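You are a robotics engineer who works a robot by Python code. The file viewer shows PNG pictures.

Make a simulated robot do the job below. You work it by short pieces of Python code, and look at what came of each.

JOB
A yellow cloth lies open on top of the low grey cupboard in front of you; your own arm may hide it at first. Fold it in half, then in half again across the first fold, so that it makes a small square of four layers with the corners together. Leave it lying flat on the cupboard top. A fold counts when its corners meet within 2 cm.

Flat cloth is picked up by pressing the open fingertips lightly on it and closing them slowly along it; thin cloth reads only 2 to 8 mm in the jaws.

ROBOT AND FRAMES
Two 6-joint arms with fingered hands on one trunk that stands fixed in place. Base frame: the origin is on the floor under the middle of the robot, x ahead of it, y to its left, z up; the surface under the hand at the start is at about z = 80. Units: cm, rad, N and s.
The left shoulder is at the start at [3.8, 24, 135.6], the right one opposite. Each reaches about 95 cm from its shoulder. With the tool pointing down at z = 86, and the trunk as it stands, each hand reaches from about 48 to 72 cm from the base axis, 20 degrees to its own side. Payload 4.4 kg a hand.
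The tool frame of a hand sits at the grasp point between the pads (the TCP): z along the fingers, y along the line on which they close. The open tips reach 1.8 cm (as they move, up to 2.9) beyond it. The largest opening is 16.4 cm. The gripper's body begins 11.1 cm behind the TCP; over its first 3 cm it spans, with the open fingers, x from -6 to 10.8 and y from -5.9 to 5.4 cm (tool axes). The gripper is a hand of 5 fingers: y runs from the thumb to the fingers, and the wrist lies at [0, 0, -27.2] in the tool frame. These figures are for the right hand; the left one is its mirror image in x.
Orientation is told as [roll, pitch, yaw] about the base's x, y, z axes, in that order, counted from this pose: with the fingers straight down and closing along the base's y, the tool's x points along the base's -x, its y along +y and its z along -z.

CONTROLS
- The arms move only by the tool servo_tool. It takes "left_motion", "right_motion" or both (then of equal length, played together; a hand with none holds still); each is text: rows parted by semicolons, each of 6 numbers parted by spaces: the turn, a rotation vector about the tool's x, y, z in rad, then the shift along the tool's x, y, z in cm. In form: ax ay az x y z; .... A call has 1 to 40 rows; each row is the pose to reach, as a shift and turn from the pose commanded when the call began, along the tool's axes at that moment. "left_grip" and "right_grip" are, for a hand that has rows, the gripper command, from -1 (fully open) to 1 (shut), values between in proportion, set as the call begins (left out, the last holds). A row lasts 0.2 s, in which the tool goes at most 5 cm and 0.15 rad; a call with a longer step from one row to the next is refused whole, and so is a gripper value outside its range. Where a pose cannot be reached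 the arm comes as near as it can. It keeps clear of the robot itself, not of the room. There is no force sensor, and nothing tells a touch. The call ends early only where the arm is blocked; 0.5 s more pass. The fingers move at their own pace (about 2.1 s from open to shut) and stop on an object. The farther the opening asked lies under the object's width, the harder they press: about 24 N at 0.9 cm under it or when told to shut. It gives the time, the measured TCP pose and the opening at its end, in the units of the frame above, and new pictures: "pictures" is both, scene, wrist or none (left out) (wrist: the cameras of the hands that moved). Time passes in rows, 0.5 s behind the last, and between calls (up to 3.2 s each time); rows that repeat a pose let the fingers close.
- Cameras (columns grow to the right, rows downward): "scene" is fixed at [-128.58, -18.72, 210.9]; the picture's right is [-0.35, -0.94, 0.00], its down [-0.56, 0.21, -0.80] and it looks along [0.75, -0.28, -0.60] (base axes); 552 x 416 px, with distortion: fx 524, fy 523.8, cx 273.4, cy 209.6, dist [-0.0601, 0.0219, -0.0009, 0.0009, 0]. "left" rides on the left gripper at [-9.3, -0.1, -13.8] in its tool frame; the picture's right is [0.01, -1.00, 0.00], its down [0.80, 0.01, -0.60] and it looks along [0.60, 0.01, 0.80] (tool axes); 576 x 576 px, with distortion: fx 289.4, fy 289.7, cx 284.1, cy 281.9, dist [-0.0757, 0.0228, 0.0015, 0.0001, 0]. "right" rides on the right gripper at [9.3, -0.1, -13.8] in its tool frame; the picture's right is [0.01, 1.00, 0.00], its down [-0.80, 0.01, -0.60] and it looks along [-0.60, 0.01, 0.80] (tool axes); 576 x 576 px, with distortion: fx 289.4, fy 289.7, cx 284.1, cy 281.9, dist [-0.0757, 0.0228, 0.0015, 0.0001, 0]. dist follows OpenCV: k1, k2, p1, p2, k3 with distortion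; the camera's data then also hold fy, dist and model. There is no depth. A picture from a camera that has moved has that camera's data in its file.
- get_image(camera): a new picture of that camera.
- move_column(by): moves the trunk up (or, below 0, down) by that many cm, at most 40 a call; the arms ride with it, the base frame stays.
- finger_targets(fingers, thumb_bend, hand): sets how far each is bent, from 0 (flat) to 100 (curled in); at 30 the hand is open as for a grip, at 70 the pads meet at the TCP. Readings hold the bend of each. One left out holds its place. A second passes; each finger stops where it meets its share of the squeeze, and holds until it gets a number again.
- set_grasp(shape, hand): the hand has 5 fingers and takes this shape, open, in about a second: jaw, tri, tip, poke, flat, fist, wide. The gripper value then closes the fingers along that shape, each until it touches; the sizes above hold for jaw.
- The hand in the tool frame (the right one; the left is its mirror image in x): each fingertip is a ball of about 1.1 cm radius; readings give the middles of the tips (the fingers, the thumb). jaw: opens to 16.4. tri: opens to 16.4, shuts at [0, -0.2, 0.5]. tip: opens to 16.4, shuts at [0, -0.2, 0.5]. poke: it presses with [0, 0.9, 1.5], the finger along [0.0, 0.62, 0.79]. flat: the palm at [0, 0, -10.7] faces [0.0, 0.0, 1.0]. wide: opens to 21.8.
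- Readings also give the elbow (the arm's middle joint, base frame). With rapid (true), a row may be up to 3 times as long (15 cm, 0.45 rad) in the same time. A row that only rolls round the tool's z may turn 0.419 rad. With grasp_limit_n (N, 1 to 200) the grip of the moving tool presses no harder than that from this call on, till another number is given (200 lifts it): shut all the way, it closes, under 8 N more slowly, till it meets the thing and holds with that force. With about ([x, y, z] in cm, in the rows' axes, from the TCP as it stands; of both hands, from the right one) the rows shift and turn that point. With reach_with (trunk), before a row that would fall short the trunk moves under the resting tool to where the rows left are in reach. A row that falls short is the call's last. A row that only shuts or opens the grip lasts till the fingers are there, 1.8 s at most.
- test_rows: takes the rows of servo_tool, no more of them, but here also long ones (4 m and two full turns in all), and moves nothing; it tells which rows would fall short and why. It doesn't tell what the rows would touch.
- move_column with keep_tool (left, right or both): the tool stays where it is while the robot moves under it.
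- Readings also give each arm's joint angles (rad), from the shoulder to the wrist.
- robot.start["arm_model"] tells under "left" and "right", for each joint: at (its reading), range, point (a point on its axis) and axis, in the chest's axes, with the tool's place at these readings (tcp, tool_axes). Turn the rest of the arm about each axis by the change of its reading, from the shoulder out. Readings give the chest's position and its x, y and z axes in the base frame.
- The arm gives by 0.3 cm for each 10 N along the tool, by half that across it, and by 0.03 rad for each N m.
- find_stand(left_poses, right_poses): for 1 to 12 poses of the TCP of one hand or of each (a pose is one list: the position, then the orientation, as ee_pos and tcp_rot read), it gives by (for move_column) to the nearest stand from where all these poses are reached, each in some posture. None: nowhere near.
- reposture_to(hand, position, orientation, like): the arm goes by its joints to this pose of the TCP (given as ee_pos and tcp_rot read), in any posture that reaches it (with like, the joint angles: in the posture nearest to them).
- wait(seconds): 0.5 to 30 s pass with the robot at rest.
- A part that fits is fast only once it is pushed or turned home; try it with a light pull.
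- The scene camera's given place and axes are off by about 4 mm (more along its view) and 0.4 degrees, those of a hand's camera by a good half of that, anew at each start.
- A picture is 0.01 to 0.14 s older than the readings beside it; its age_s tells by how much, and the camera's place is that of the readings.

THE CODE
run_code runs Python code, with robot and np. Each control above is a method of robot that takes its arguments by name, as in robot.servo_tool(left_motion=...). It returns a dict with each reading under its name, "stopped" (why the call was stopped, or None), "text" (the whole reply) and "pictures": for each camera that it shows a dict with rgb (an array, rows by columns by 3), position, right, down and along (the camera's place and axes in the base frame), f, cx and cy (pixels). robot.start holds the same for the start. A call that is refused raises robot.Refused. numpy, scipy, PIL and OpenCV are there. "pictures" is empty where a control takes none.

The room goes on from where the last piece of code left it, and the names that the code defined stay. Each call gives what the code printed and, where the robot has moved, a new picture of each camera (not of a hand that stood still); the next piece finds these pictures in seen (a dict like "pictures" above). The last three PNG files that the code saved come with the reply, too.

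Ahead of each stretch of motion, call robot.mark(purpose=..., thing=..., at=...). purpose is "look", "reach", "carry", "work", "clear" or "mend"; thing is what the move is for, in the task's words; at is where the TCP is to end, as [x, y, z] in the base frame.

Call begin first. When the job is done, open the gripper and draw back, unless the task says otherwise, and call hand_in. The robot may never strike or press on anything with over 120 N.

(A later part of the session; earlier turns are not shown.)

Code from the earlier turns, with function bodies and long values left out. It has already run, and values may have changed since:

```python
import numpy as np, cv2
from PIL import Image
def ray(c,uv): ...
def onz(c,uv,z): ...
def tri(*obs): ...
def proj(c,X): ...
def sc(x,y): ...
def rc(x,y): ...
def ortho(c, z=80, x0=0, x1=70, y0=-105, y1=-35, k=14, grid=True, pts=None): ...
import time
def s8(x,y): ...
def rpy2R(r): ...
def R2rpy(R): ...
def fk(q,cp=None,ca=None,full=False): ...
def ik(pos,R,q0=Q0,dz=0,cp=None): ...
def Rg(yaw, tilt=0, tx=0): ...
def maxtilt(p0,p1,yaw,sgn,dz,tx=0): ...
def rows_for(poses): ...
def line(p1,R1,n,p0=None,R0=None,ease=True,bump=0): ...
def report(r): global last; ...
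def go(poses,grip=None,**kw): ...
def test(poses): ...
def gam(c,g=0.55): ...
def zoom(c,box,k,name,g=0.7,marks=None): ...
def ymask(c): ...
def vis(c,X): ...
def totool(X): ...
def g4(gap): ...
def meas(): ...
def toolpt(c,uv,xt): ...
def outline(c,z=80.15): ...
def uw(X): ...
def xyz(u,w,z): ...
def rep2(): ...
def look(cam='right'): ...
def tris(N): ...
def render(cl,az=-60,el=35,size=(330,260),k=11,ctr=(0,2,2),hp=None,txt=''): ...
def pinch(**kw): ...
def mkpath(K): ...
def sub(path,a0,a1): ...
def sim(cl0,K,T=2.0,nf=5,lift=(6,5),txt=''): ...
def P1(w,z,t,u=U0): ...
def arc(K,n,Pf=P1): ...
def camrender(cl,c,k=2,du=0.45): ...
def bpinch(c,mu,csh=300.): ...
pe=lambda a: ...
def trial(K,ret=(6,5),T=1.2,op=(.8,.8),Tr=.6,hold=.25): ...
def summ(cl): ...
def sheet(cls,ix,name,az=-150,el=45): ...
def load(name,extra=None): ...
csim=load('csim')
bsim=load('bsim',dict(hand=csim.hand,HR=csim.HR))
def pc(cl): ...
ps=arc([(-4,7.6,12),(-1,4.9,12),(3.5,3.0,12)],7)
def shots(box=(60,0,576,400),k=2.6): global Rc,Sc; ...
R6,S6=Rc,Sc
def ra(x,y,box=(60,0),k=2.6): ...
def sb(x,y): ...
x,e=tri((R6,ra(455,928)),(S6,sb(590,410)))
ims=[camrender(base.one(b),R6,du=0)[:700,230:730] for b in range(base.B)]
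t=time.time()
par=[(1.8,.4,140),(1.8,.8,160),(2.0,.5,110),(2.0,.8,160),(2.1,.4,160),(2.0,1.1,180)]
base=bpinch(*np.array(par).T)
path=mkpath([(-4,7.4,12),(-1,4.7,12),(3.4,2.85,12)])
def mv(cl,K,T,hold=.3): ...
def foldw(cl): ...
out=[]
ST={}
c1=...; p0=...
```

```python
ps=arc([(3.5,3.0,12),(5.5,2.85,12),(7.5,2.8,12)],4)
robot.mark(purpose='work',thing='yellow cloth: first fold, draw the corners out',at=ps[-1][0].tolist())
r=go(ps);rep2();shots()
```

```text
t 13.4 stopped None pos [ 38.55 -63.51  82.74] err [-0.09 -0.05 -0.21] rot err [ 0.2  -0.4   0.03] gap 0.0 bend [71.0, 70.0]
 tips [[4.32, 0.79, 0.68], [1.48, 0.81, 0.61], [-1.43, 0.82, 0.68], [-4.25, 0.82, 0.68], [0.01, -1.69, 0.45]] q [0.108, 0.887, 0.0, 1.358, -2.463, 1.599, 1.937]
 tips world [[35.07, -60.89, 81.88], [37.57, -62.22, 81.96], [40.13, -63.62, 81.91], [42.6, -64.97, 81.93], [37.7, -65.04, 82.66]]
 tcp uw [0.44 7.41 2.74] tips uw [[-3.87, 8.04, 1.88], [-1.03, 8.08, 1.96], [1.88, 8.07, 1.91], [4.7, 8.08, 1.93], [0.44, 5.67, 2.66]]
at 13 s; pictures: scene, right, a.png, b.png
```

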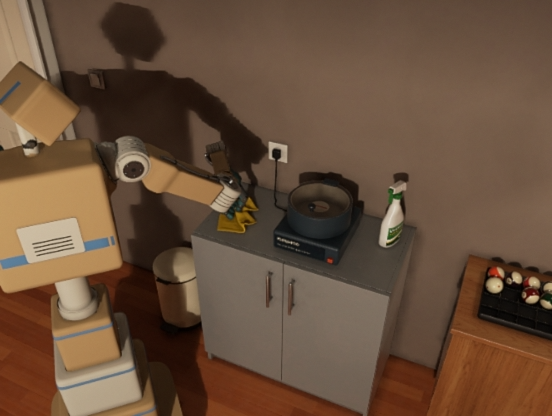

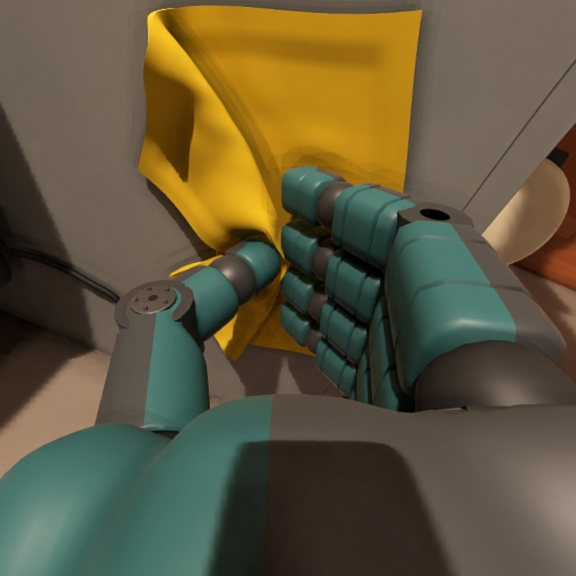

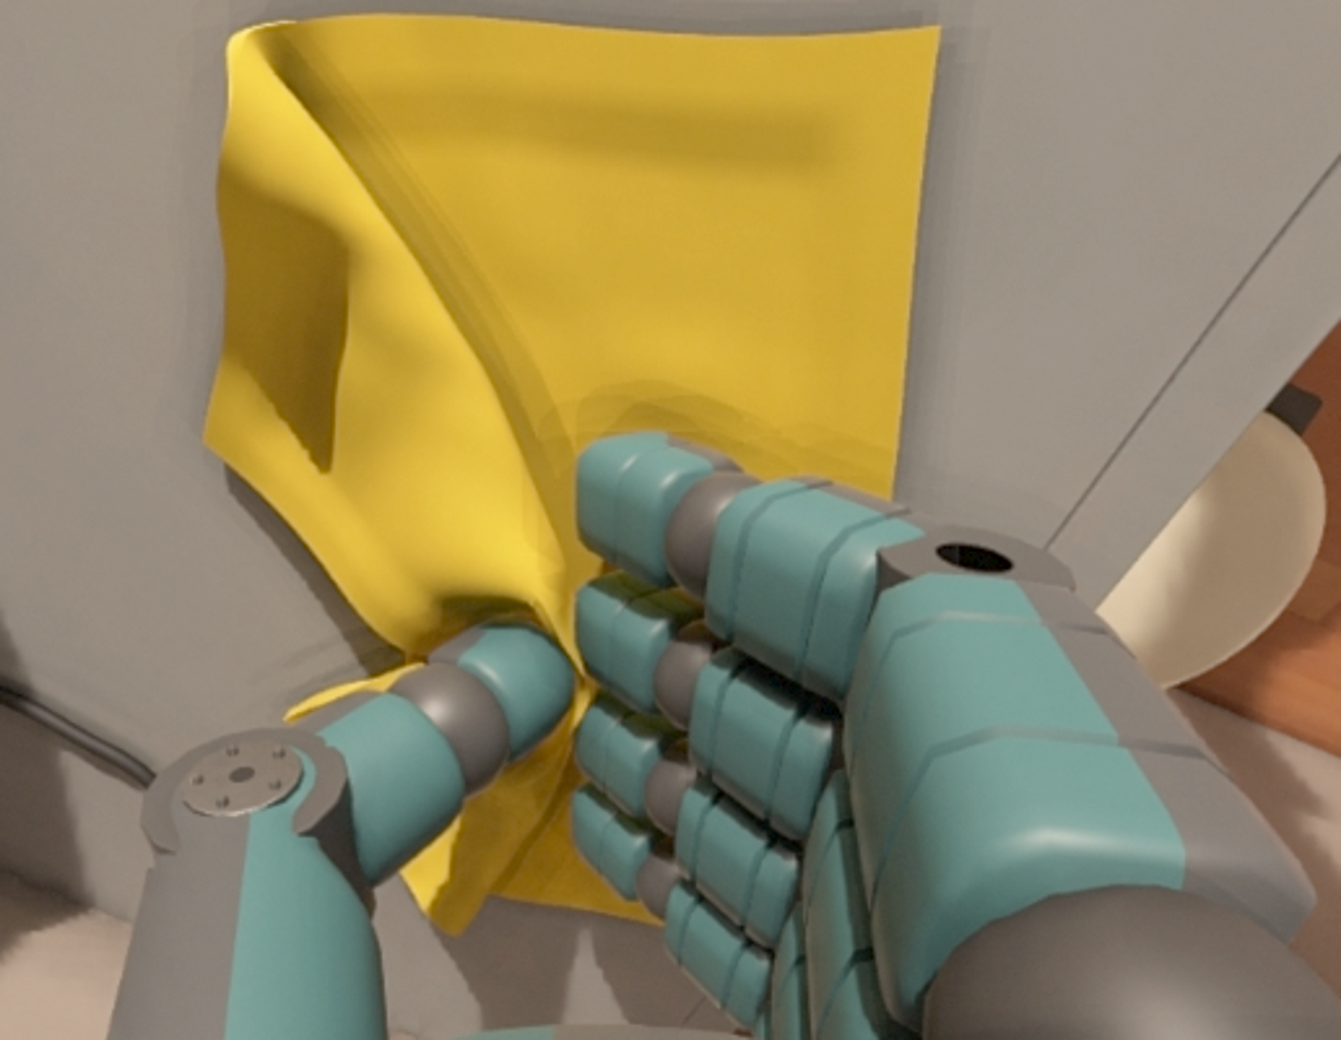

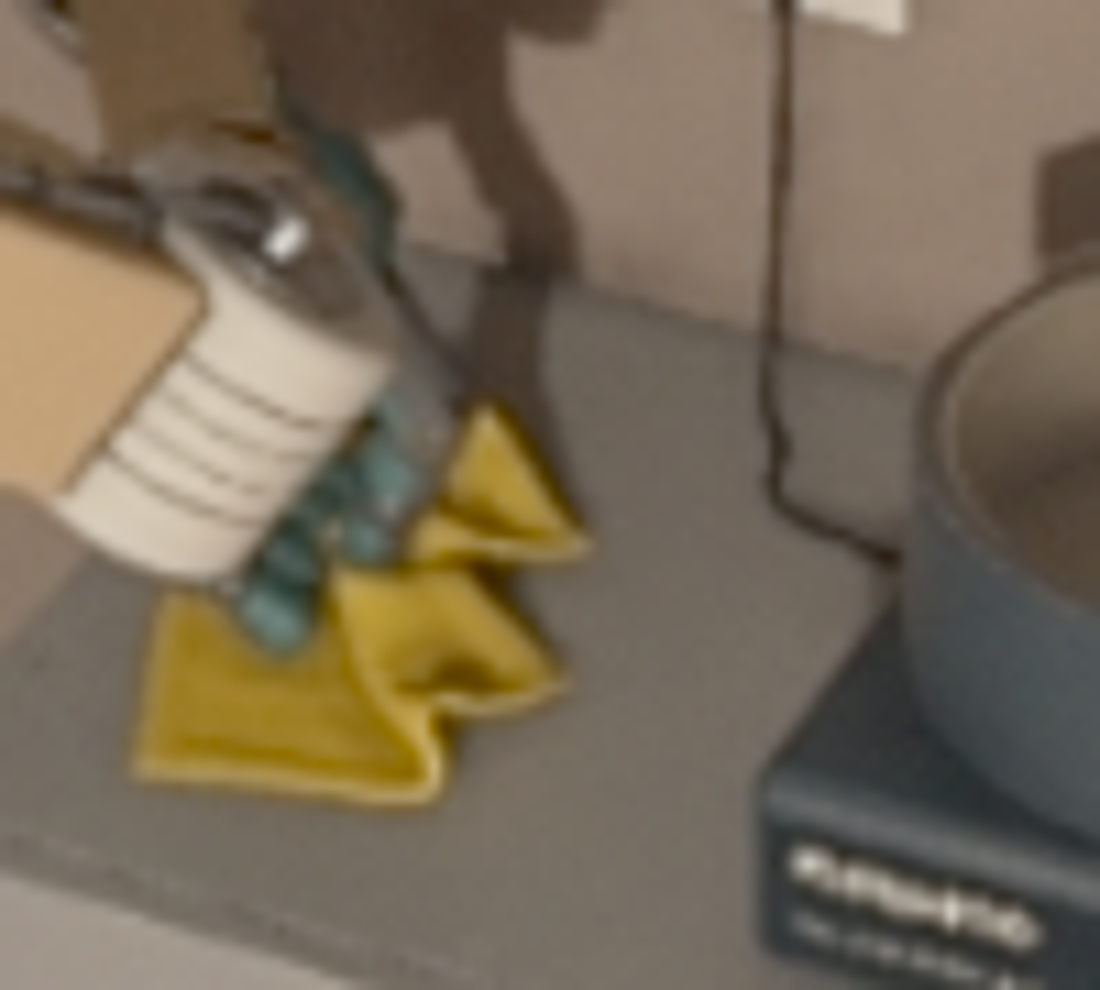

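```python
R7,S7=Rc,Sc
print('A',uw(onz(R7,ra(941,26),80.15)),'D',uw(onz(R7,ra(203,442),80.3)),'C',uw(onz(R7,ra(283,720),80.3)))
src=open('bsim.py').read()
src=src.replace("s.cmu=s.mu[b]","s.cmu=s.mcc[b]").replace("('c','mu','csh','kb','x','v','k')","('c','mu','csh','kb','x','v','k','mcc')").replace("s.ai=None;s.cand=None","s.mcc=s.mu.copy();s.ai=None;s.cand=None")
open('bsim.py','w').write(src);bsim=load('bsim',dict(hand=csim.hand,HR=csim.HR))
def hist(par):
    par=np.array(par);b=bpinch(*par[:,:3].T);b.mcc=par[:,3].astype(np.float32)
    b=mv(b,[(-7.6,1.9,0),(-6.9,5,4),(-4,7.4,12)],1.2);print('1',[tuple(np.round([c[0,1],c[3,0],c[3,1]],1).tolist()) for c in b.corners().astype(float)])
    b=mv(b,[(-4,7.4,12),(-1,4.7,12),(3.4,2.8,12)],1.4);print('2',[tuple(np.round([c[0,1],c[3,0],c[3,1]],1).tolist()) for c in b.corners().astype(float)])
    b=mv(b,[(3.4,2.8,12),(7.4,2.55,12)],.8);print('3',[tuple(np.round([c[0,1],c[3,0],c[3,1]],1).tolist()) for c in b.corners().astype(float)])
    return b
t=time.time()
par=[(c,mu,csh,mcc) for c,csh in ((1.8,130),(2.0,150)) for mu,mcc in ((.2,.6),(.3,1.),(.5,1.),(.5,1.6))]
b7=hist(par);print(time.time()-t)
print('real 1 (8.3,-4.9,-10.9) 2 (8.6,-3.9,-6.5)')
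```

```text
A [-11.28  12.14   0.15] D [-4.02 -2.47  0.3 ] C [ 4.1  -2.29  0.3 ]
1 [(8.2, -3.6, -10.9), (8.3, -3.7, -10.9), (8.7, -4.1, -10.8), (8.7, -4.1, -10.8), (8.2, -3.9, -11.1), (8.3, -3.9, -11.1), (8.6, -4.2, -11.0), (8.6, -4.2, -11.0)]
2 [(11.4, -2.9, -6.6), (8.5, -2.2, -6.9), (8.7, -2.4, -6.9), (8.7, -2.5, -6.9), (11.3, -3.2, -6.6), (8.5, -3.1, -6.6), (8.6, -3.3, -6.5), (8.6, -3.3, -6.5)]
3 [(15.2, -2.7, -2.8), (9.0, -2.9, -2.4), (8.7, -3.1, -2.4), (8.7, -2.6, -2.5), (15.0, -3.3, -2.6), (8.5, -10.6, 3.8), (8.6, -10.9, 4.9), (8.6, -5.5, -1.6)]
34.62144136428833
real 1 (8.3,-4.9,-10.9) 2 (8.6,-3.9,-6.5)
at 13 s; pictures: none, as the robot has not moved
```

```python
t=time.time()
par=[(1.9,.26,130,.6),(1.9,.25,160,1.),(2.1,.28,130,.6),(2.1,.26,160,1.),(2.0,.33,150,.5),(2.0,.24,110,.9)]
b7=hist(par);print(time.time()-t)
def info(cl):
    N=cl.N;X=cl.x.reshape(N,N,3,-1);C=cl.corners()
    return ' '.join('[A%.1f f%.1f D(%.0f,%.1f) C(%.0f,%.1f)]'%(C[b,0,1],X[9,6:,1,b].min()-C[b,0,1],C[b,3,0],C[b,3,1]-C[b,0,1],C[b,2,0],C[b,2,1]-C[b,0,1]) for b in range(cl.B))
def rel(cl,P,op=(.8,.8),ret=(6,5),hold=.25,Tr=.6,dt=0):
    cl=cl.take(range(cl.B));B=cl.B;p=np.array([0,P[0],P[1]]);tl=P[2];cl.ai=None
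    bsim.run(cl,[lambda a:(p,tl,op[0]*a,op[1]*a)]*B,hold)
    bsim.run(cl,[lambda a:(p+np.array([0,ret[0]*a,ret[1]*a*a]),tl+dt*a,*op)]*B,Tr);bsim.run(cl,[lambda a:(p,tl,*op)]*B,.5,spheres=False);return cl
H=(7.4,2.55,12);print('now',info(b7));out=[b7]
for nm,K,T in (('back',[H,(2,2.55,12)],.8),('up fwd down',[H,(8,6,12),(11,5,12),(12,2.6,12)],1.4),('up back down',[H,(7.4,7,12),(9,6,12),(10,2.6,12)],1.4),('neg tilt',[H,(7.4,2.4,-15)],.8)):
    c2=mv(b7,K,T);print(nm,info(c2));out.append(c2)
c2=rel(b7,H);print('release',info(c2));out.append(c2)
sheet(out,range(6),'a.png');print(time.time()-t)
```

```text
1 [(8.2, -3.8, -11.0), (8.3, -3.7, -11.0), (8.2, -4.1, -11.1), (8.3, -4.0, -11.1), (8.4, -4.0, -11.0), (8.2, -4.0, -11.1)]
2 [(8.7, -2.3, -6.9), (9.1, -3.6, -6.3), (8.5, -2.6, -7.0), (8.5, -4.0, -6.3), (8.5, -3.0, -6.6), (11.1, -2.9, -6.9)]
3 [(12.2, -1.8, -2.9), (9.2, -8.0, -0.3), (12.4, -2.6, -3.0), (8.8, -10.7, 4.0), (8.5, -10.7, 4.5), (15.2, -3.1, -2.9)]
28.76309633255005
now [A12.2 f-10.2 D(-2,-15.1) C(6,-13.8)] [A9.2 f-8.2 D(-8,-9.5) C(8,-9.1)] [A12.4 f-10.4 D(-3,-15.3) C(3,-15.2)] [A8.8 f-8.2 D(-11,-4.8) C(10,-5.7)] [A8.5 f-7.9 D(-11,-4.0) C(11,-4.9)] [A15.2 f-11.9 D(-3,-18.1) C(2,-18.4)]
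back [A12.2 f-12.2 D(-4,-19.1) C(9,-15.5)] [A6.0 f-9.4 D(-10,-9.2) C(10,-9.3)] [A12.4 f-12.8 D(-5,-19.8) C(3,-20.1)] [A7.6 f-10.4 D(-11,-7.5) C(11,-8.6)] [A8.5 f-10.7 D(-11,-9.8) C(11,-9.6)] [A15.2 f-13.5 D(-7,-20.9) C(5,-22.3)]
up fwd down [A12.8 f-7.9 D(-6,-9.9) C(11,-4.0)] [A9.5 f-6.3 D(-11,0.4) C(11,-0.6)] [A13.0 f-8.0 D(-10,-5.0) C(10,-4.9)] [A8.9 f-5.9 D(-10,-1.0) C(10,-0.6)] [A8.5 f-5.5 D(-11,0.2) C(11,0.3)] [A16.2 f-10.3 D(-9,-11.0) C(7,-12.6)]
up back down [A12.8 f-8.9 D(-3,-12.9) C(11,-5.3)] [A9.3 f-7.1 D(-11,-0.2) C(11,-1.3)] [A13.0 f-9.0 D(-10,-9.1) C(10,-7.0)] [A8.8 f-6.9 D(-11,-0.9) C(11,-1.3)] [A8.5 f-6.6 D(-11,-0.5) C(11,0.1)] [A16.1 f-10.8 D(-5,-15.4) C(2,-16.4)]
neg tilt [A12.3 f-9.7 D(-3,-14.8) C(10,-8.7)] [A9.3 f-8.2 D(-11,-4.7) C(10,-6.2)] [A12.5 f-9.9 D(-4,-14.6) C(8,-12.1)] [A8.8 f-8.1 D(-11,-5.0) C(10,-5.2)] [A8.5 f-7.8 D(-11,-4.4) C(11,-4.5)] [A15.3 f-11.6 D(-4,-18.3) C(3,-18.5)]
release [A12.1 f-10.6 D(0,-13.6) C(11,-0.6)] [A9.3 f-8.4 D(-11,3.6) C(11,3.6)] [A12.3 f-11.1 D(-0,-14.2) C(11,-1.1)] [A8.8 f-8.4 D(-11,3.6) C(11,3.7)] [A8.5 f-8.0 D(-11,4.4) C(11,4.1)] [A15.9 f-16.2 D(-12,-21.5) C(10,-25.1)]
75.94545078277588
at 13 s; pictures: a.png
```

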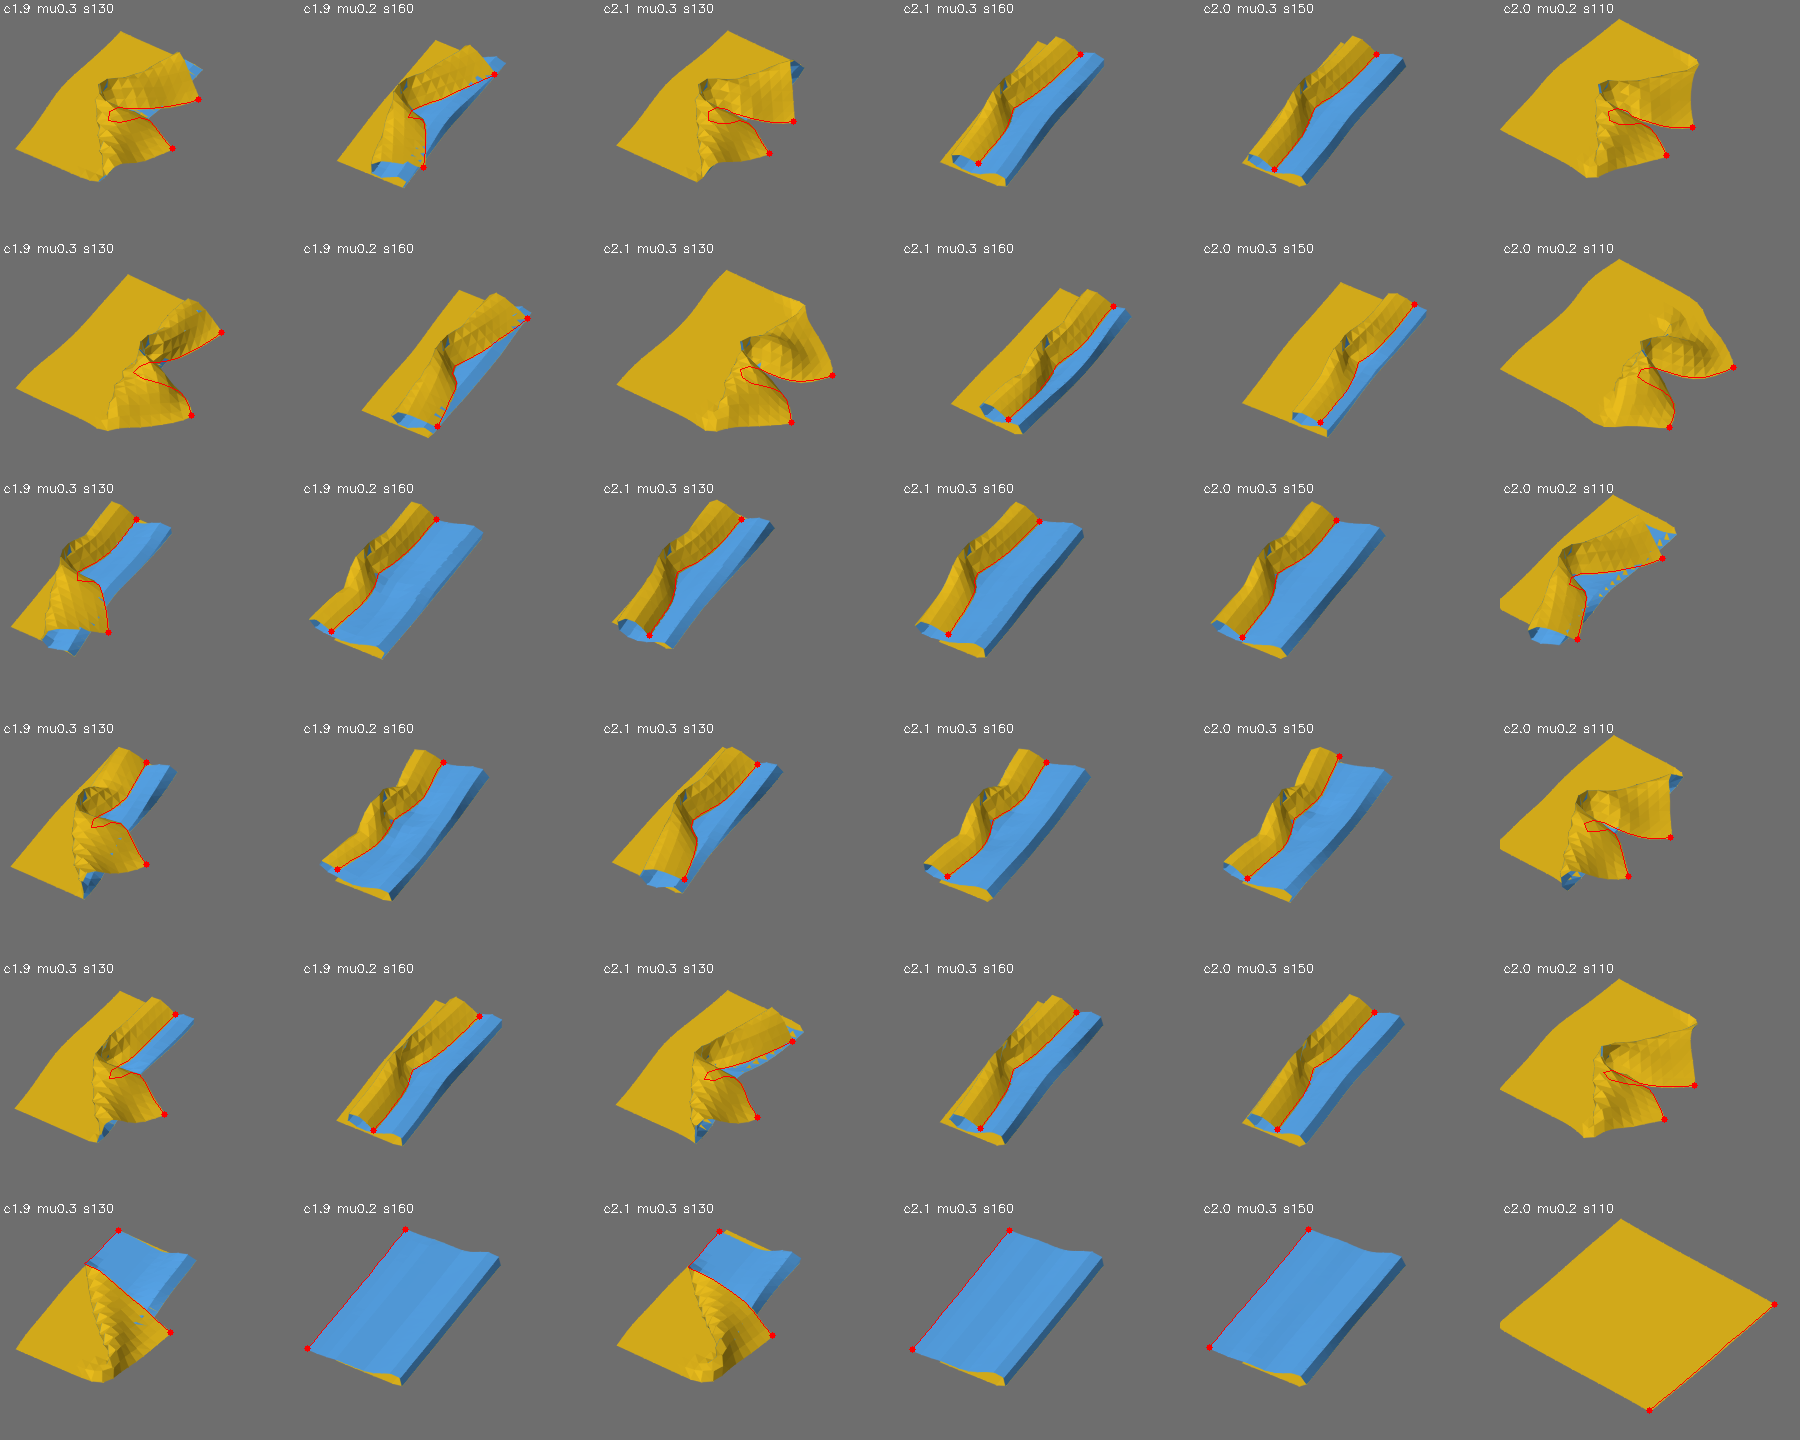

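```python
t=time.time()
par=[(1.9,.26,130,.6),(2.1,.28,130,.6),(2.0,.23,145,.6),(2.2,.25,140,.9),(1.8,.24,140,.9),(2.2,.3,115,.8)]
b7=hist(par);print('now',info(b7));out=[];ST={}
for nm,K,T in (('a',[H,(8.5,6.5,12),(11.5,5.5,12),(12.5,2.6,12)],1.4),('b',[H,(9,8,12),(12.5,7,12),(14,2.6,12)],1.6),('c',[H,(8,5,12),(12,4.5,12),(13,2.6,12)],1.4)):
    c2=mv(b7,K,T);print(nm,info(c2));out.append(c2)
    c3=mv(c2,[K[-1],(7.5,2.6,12)],1.);print(nm,'back',info(c3));out.append(c3);ST[nm]=c3
sheet(out,range(6),'a.png');print(time.time()-t)
```

```text
1 [(8.2, -3.8, -11.0), (8.2, -4.1, -11.1), (8.3, -3.9, -11.1), (8.3, -4.2, -11.2), (8.3, -3.6, -10.9), (8.2, -4.3, -11.2)]
2 [(8.7, -2.3, -6.9), (8.5, -2.6, -7.0), (11.4, -3.2, -6.6), (9.3, -3.3, -6.8), (11.0, -3.0, -6.7), (8.4, -2.4, -7.2)]
3 [(12.2, -1.8, -2.9), (12.4, -2.6, -3.0), (15.0, -3.0, -2.8), (9.8, -10.1, 2.6), (14.8, -2.9, -2.8), (10.1, -11.0, 5.2)]
now [A12.2 f-10.2 D(-2,-15.1) C(6,-13.8)] [A12.4 f-10.4 D(-3,-15.3) C(3,-15.2)] [A15.0 f-11.7 D(-3,-17.8) C(4,-17.5)] [A9.8 f-8.6 D(-10,-7.2) C(10,-6.8)] [A14.8 f-11.6 D(-3,-17.6) C(3,-17.4)] [A10.1 f-9.0 D(-11,-4.9) C(10,-7.7)]
a [A12.8 f-7.5 D(-5,-9.9) C(11,-3.4)] [A13.1 f-7.7 D(-10,-4.6) C(10,-4.5)] [A15.7 f-9.1 D(-8,-10.3) C(10,-8.4)] [A9.9 f-6.2 D(-11,1.2) C(11,0.5)] [A15.4 f-8.6 D(-3,-12.8) C(6,-11.7)] [A10.3 f-6.4 D(-11,1.8) C(10,-1.4)]
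a back [A12.9 f-10.4 D(-10,-10.6) C(11,-8.3)] [A13.0 f-10.8 D(-10,-10.3) C(10,-10.1)] [A15.8 f-12.2 D(-10,-12.4) C(10,-12.4)] [A7.9 f-7.8 D(-11,-2.8) C(10,-3.6)] [A13.7 f-10.5 D(-9,-11.8) C(10,-11.4)] [A9.7 f-8.7 D(-11,-4.1) C(10,-4.5)]
b [A12.8 f-6.7 D(-7,-7.6) C(11,1.2)] [A13.0 f-6.8 D(-10,-3.4) C(10,-3.2)] [A15.8 f-8.2 D(-9,-8.5) C(10,-6.5)] [A9.9 f-5.5 D(-11,3.5) C(11,2.6)] [A15.4 f-7.9 D(-5,-10.6) C(6,-10.4)] [A10.4 f-5.7 D(-11,2.9) C(11,2.6)]
b back [A12.2 f-9.8 D(-8,-11.8) C(11,-5.0)] [A10.2 f-9.2 D(-10,-7.3) C(10,-7.4)] [A15.4 f-11.9 D(-10,-12.5) C(10,-12.4)] [A7.6 f-7.5 D(-11,-0.8) C(10,-1.6)] [A13.3 f-9.6 D(-8,-12.6) C(8,-12.8)] [A9.1 f-7.5 D(-10,-3.0) C(10,-2.7)]
c [A12.8 f-7.3 D(-9,-6.8) C(11,-3.0)] [A13.1 f-7.5 D(-10,-4.5) C(11,-2.9)] [A15.8 f-8.8 D(-10,-6.9) C(10,-6.7)] [A10.1 f-6.1 D(-11,-0.4) C(10,-0.9)] [A15.4 f-8.5 D(-4,-12.1) C(6,-11.5)] [A10.3 f-6.0 D(-11,1.3) C(10,-1.4)]
c back [A12.9 f-10.4 D(-10,-10.2) C(11,-8.4)] [A13.1 f-10.7 D(-10,-10.1) C(11,-8.7)] [A15.8 f-12.2 D(-11,-11.4) C(10,-12.3)] [A6.9 f-6.8 D(-11,-2.6) C(10,-2.7)] [A13.4 f-10.1 D(-9,-11.6) C(9,-12.1)] [A8.6 f-8.0 D(-11,-3.8) C(10,-3.8)]
91.74350953102112
at 13 s; pictures: a.png
```

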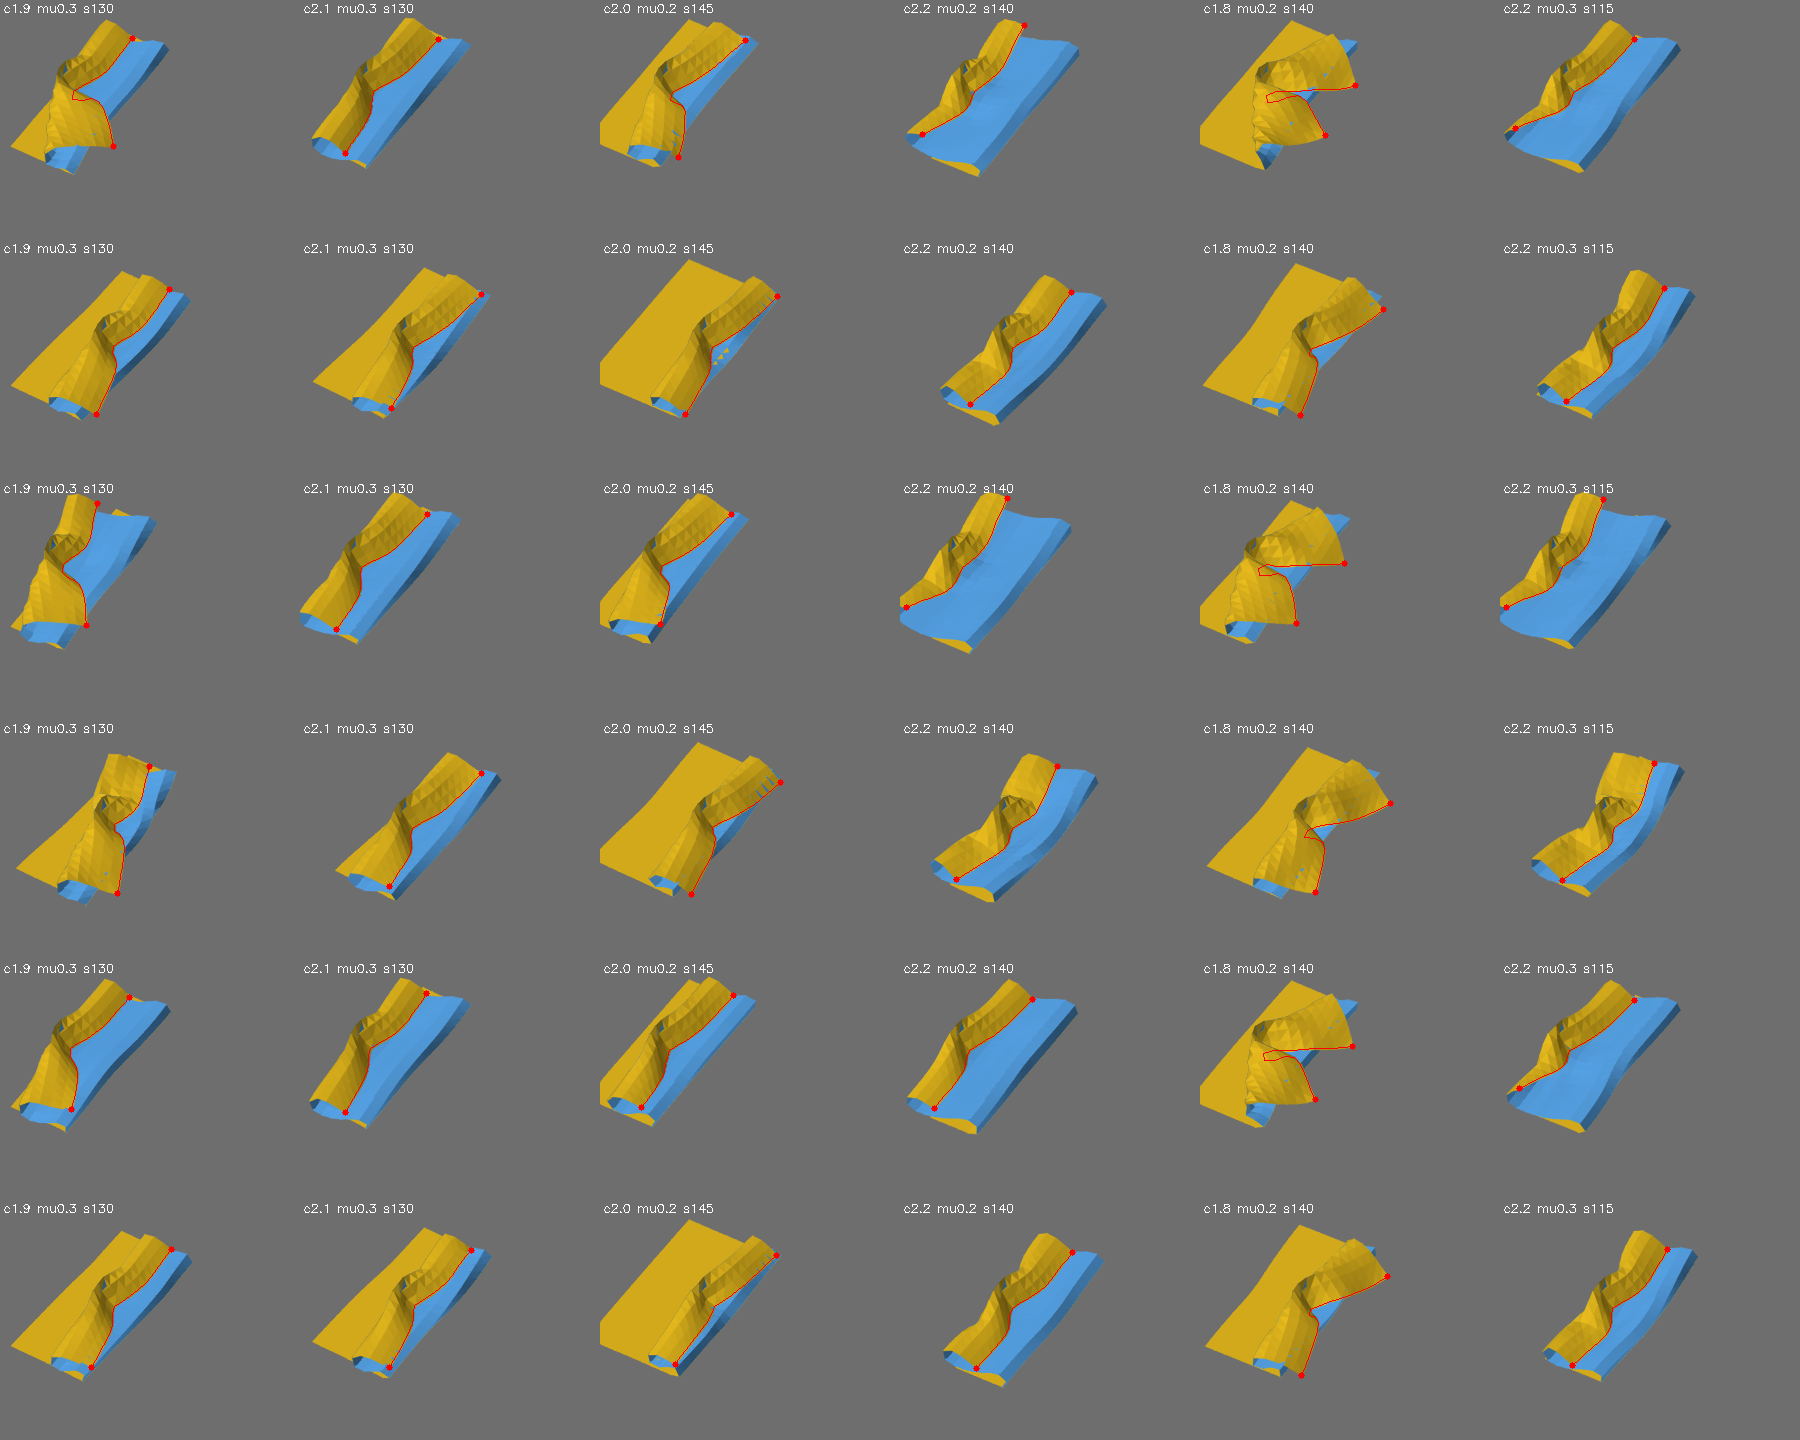

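```python
ps=arc([(7.5,2.8,12),(8.1,5.2,12),(12,4.7,12)],6)
test(ps)
robot.mark(purpose='work',thing='yellow cloth: first fold, draw the corners out',at=ps[-1][0].tolist())
r=go(ps);rep2();shots()
```

```text
every row is in reach
right fingertips at the last pose, as now bent (base frame): [[37.3, -57.0, 83.7], [39.8, -58.4, 83.7], [42.3, -59.7, 83.7], [44.8, -61.1, 83.8], [39.9, -61.1, 84.6]]
t 15.0 stopped None pos [ 40.76 -59.44  84.49] err [-0.04  0.07 -0.36] rot err [ 0.2  -0.4   0.03] gap 0.0 bend [71.0, 70.0]
 tips [[4.32, 0.79, 0.68], [1.48, 0.81, 0.61], [-1.43, 0.82, 0.68], [-4.25, 0.82, 0.68], [0.01, -1.69, 0.45]] q [0.154, 0.836, 0.0, 1.445, -2.512, 1.709, 2.002]
 tips world [[37.28, -56.82, 83.63], [39.78, -58.15, 83.71], [42.34, -59.55, 83.66], [44.81, -60.9, 83.68], [39.91, -60.97, 84.41]]
 tcp uw [ 0.43 12.05  4.49] tips uw [[-3.89, 12.67, 3.63], [-1.05, 12.71, 3.71], [1.86, 12.7, 3.66], [4.68, 12.71, 3.68], [0.42, 10.3, 4.41]]
at 15 s; pictures: scene, right, a.png, b.png
```

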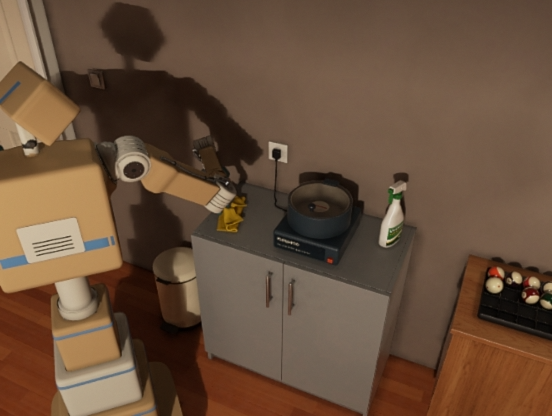

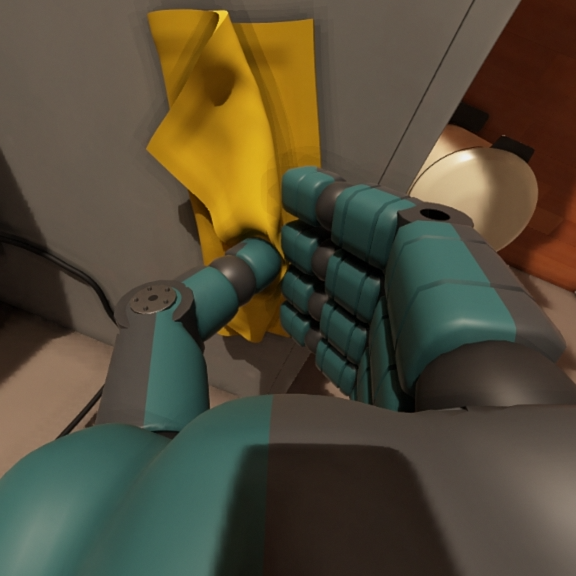

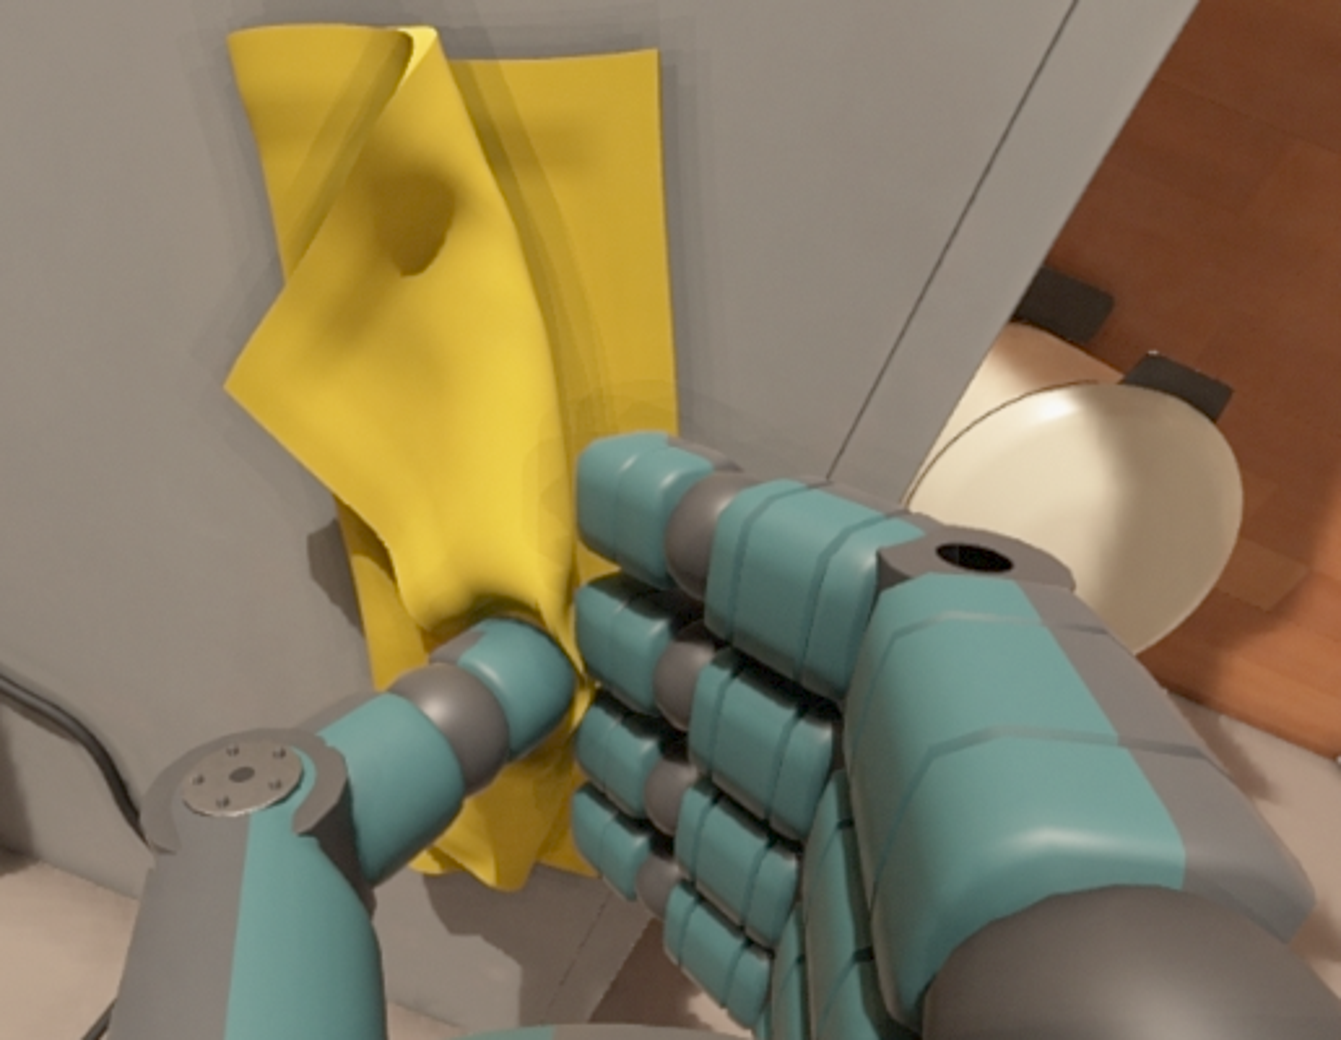

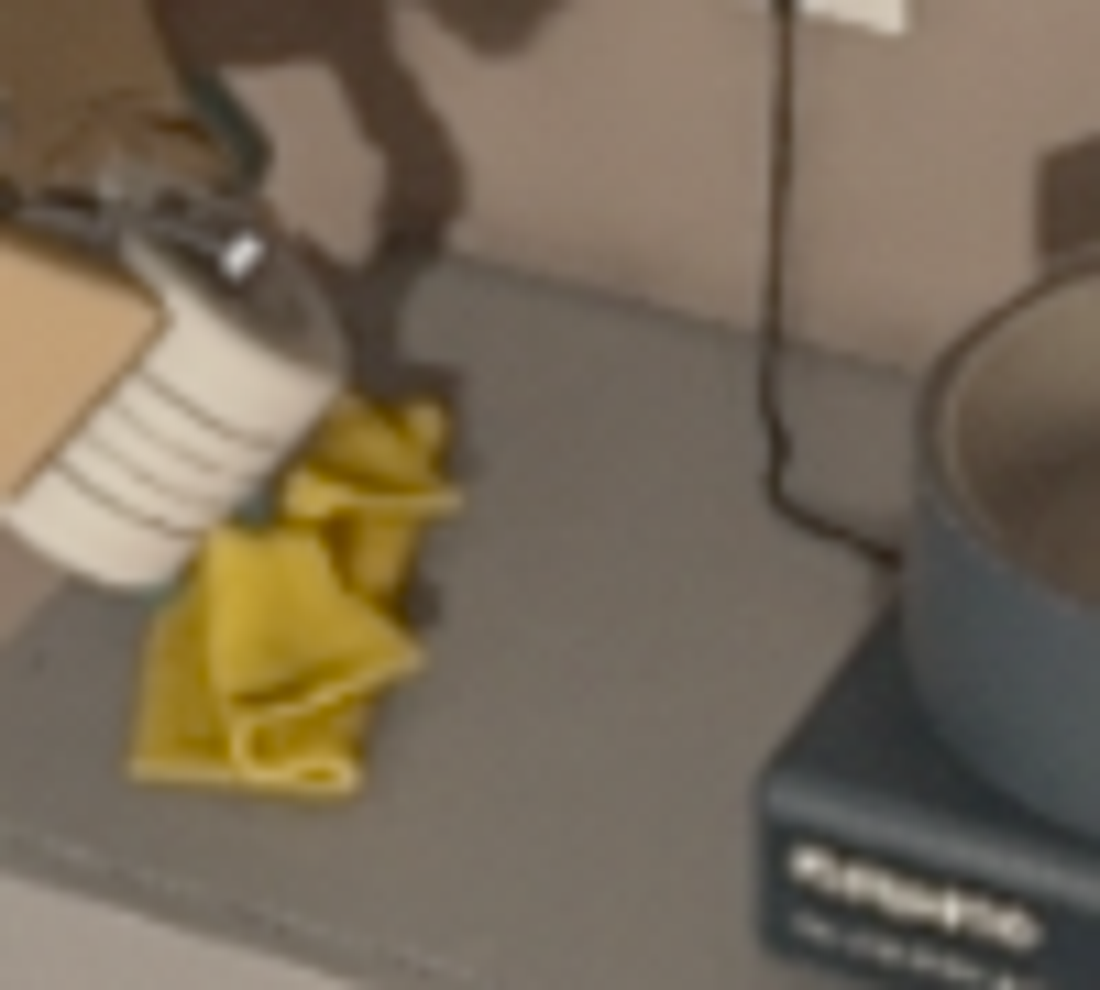

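```python
R8,S8=Rc,Sc
print('A',uw(onz(R8,ra(658,49),80.15)));x,e=tri((R8,ra(224,386)),(S8,sb(428,655)));print('D',uw(x),e)
ps=arc([(12,4.7,12),(12.7,3.8,12),(13,2.9,12)],3)
robot.mark(purpose='work',thing='yellow cloth: first fold, draw the corners out',at=ps[-1][0].tolist())
r=go(ps);rep2();shots()
```

```text
A [-11.28  12.45   0.15]
D [-4.96  2.41  1.47] [0.32, 0.32]
t 16.0 stopped None pos [ 41.15 -58.58  82.88] err [-0.13  0.06 -0.17] rot err [ 0.2  -0.4   0.03] gap 0.0 bend [71.0, 70.0]
 tips [[4.32, 0.79, 0.68], [1.48, 0.81, 0.61], [-1.43, 0.82, 0.68], [-4.25, 0.82, 0.68], [0.01, -1.69, 0.45]] q [0.168, 0.787, 0.0, 1.41, -2.56, 1.688, 1.99]
 tips world [[37.67, -55.96, 82.02], [40.17, -57.29, 82.1], [42.73, -58.69, 82.05], [45.2, -60.04, 82.07], [40.3, -60.11, 82.8]]
 tcp uw [ 0.36 12.99  2.88] tips uw [[-3.96, 13.61, 2.02], [-1.12, 13.65, 2.1], [1.79, 13.65, 2.05], [4.61, 13.65, 2.07], [0.35, 11.24, 2.8]]
at 16 s; pictures: scene, right, a.png, b.png
```

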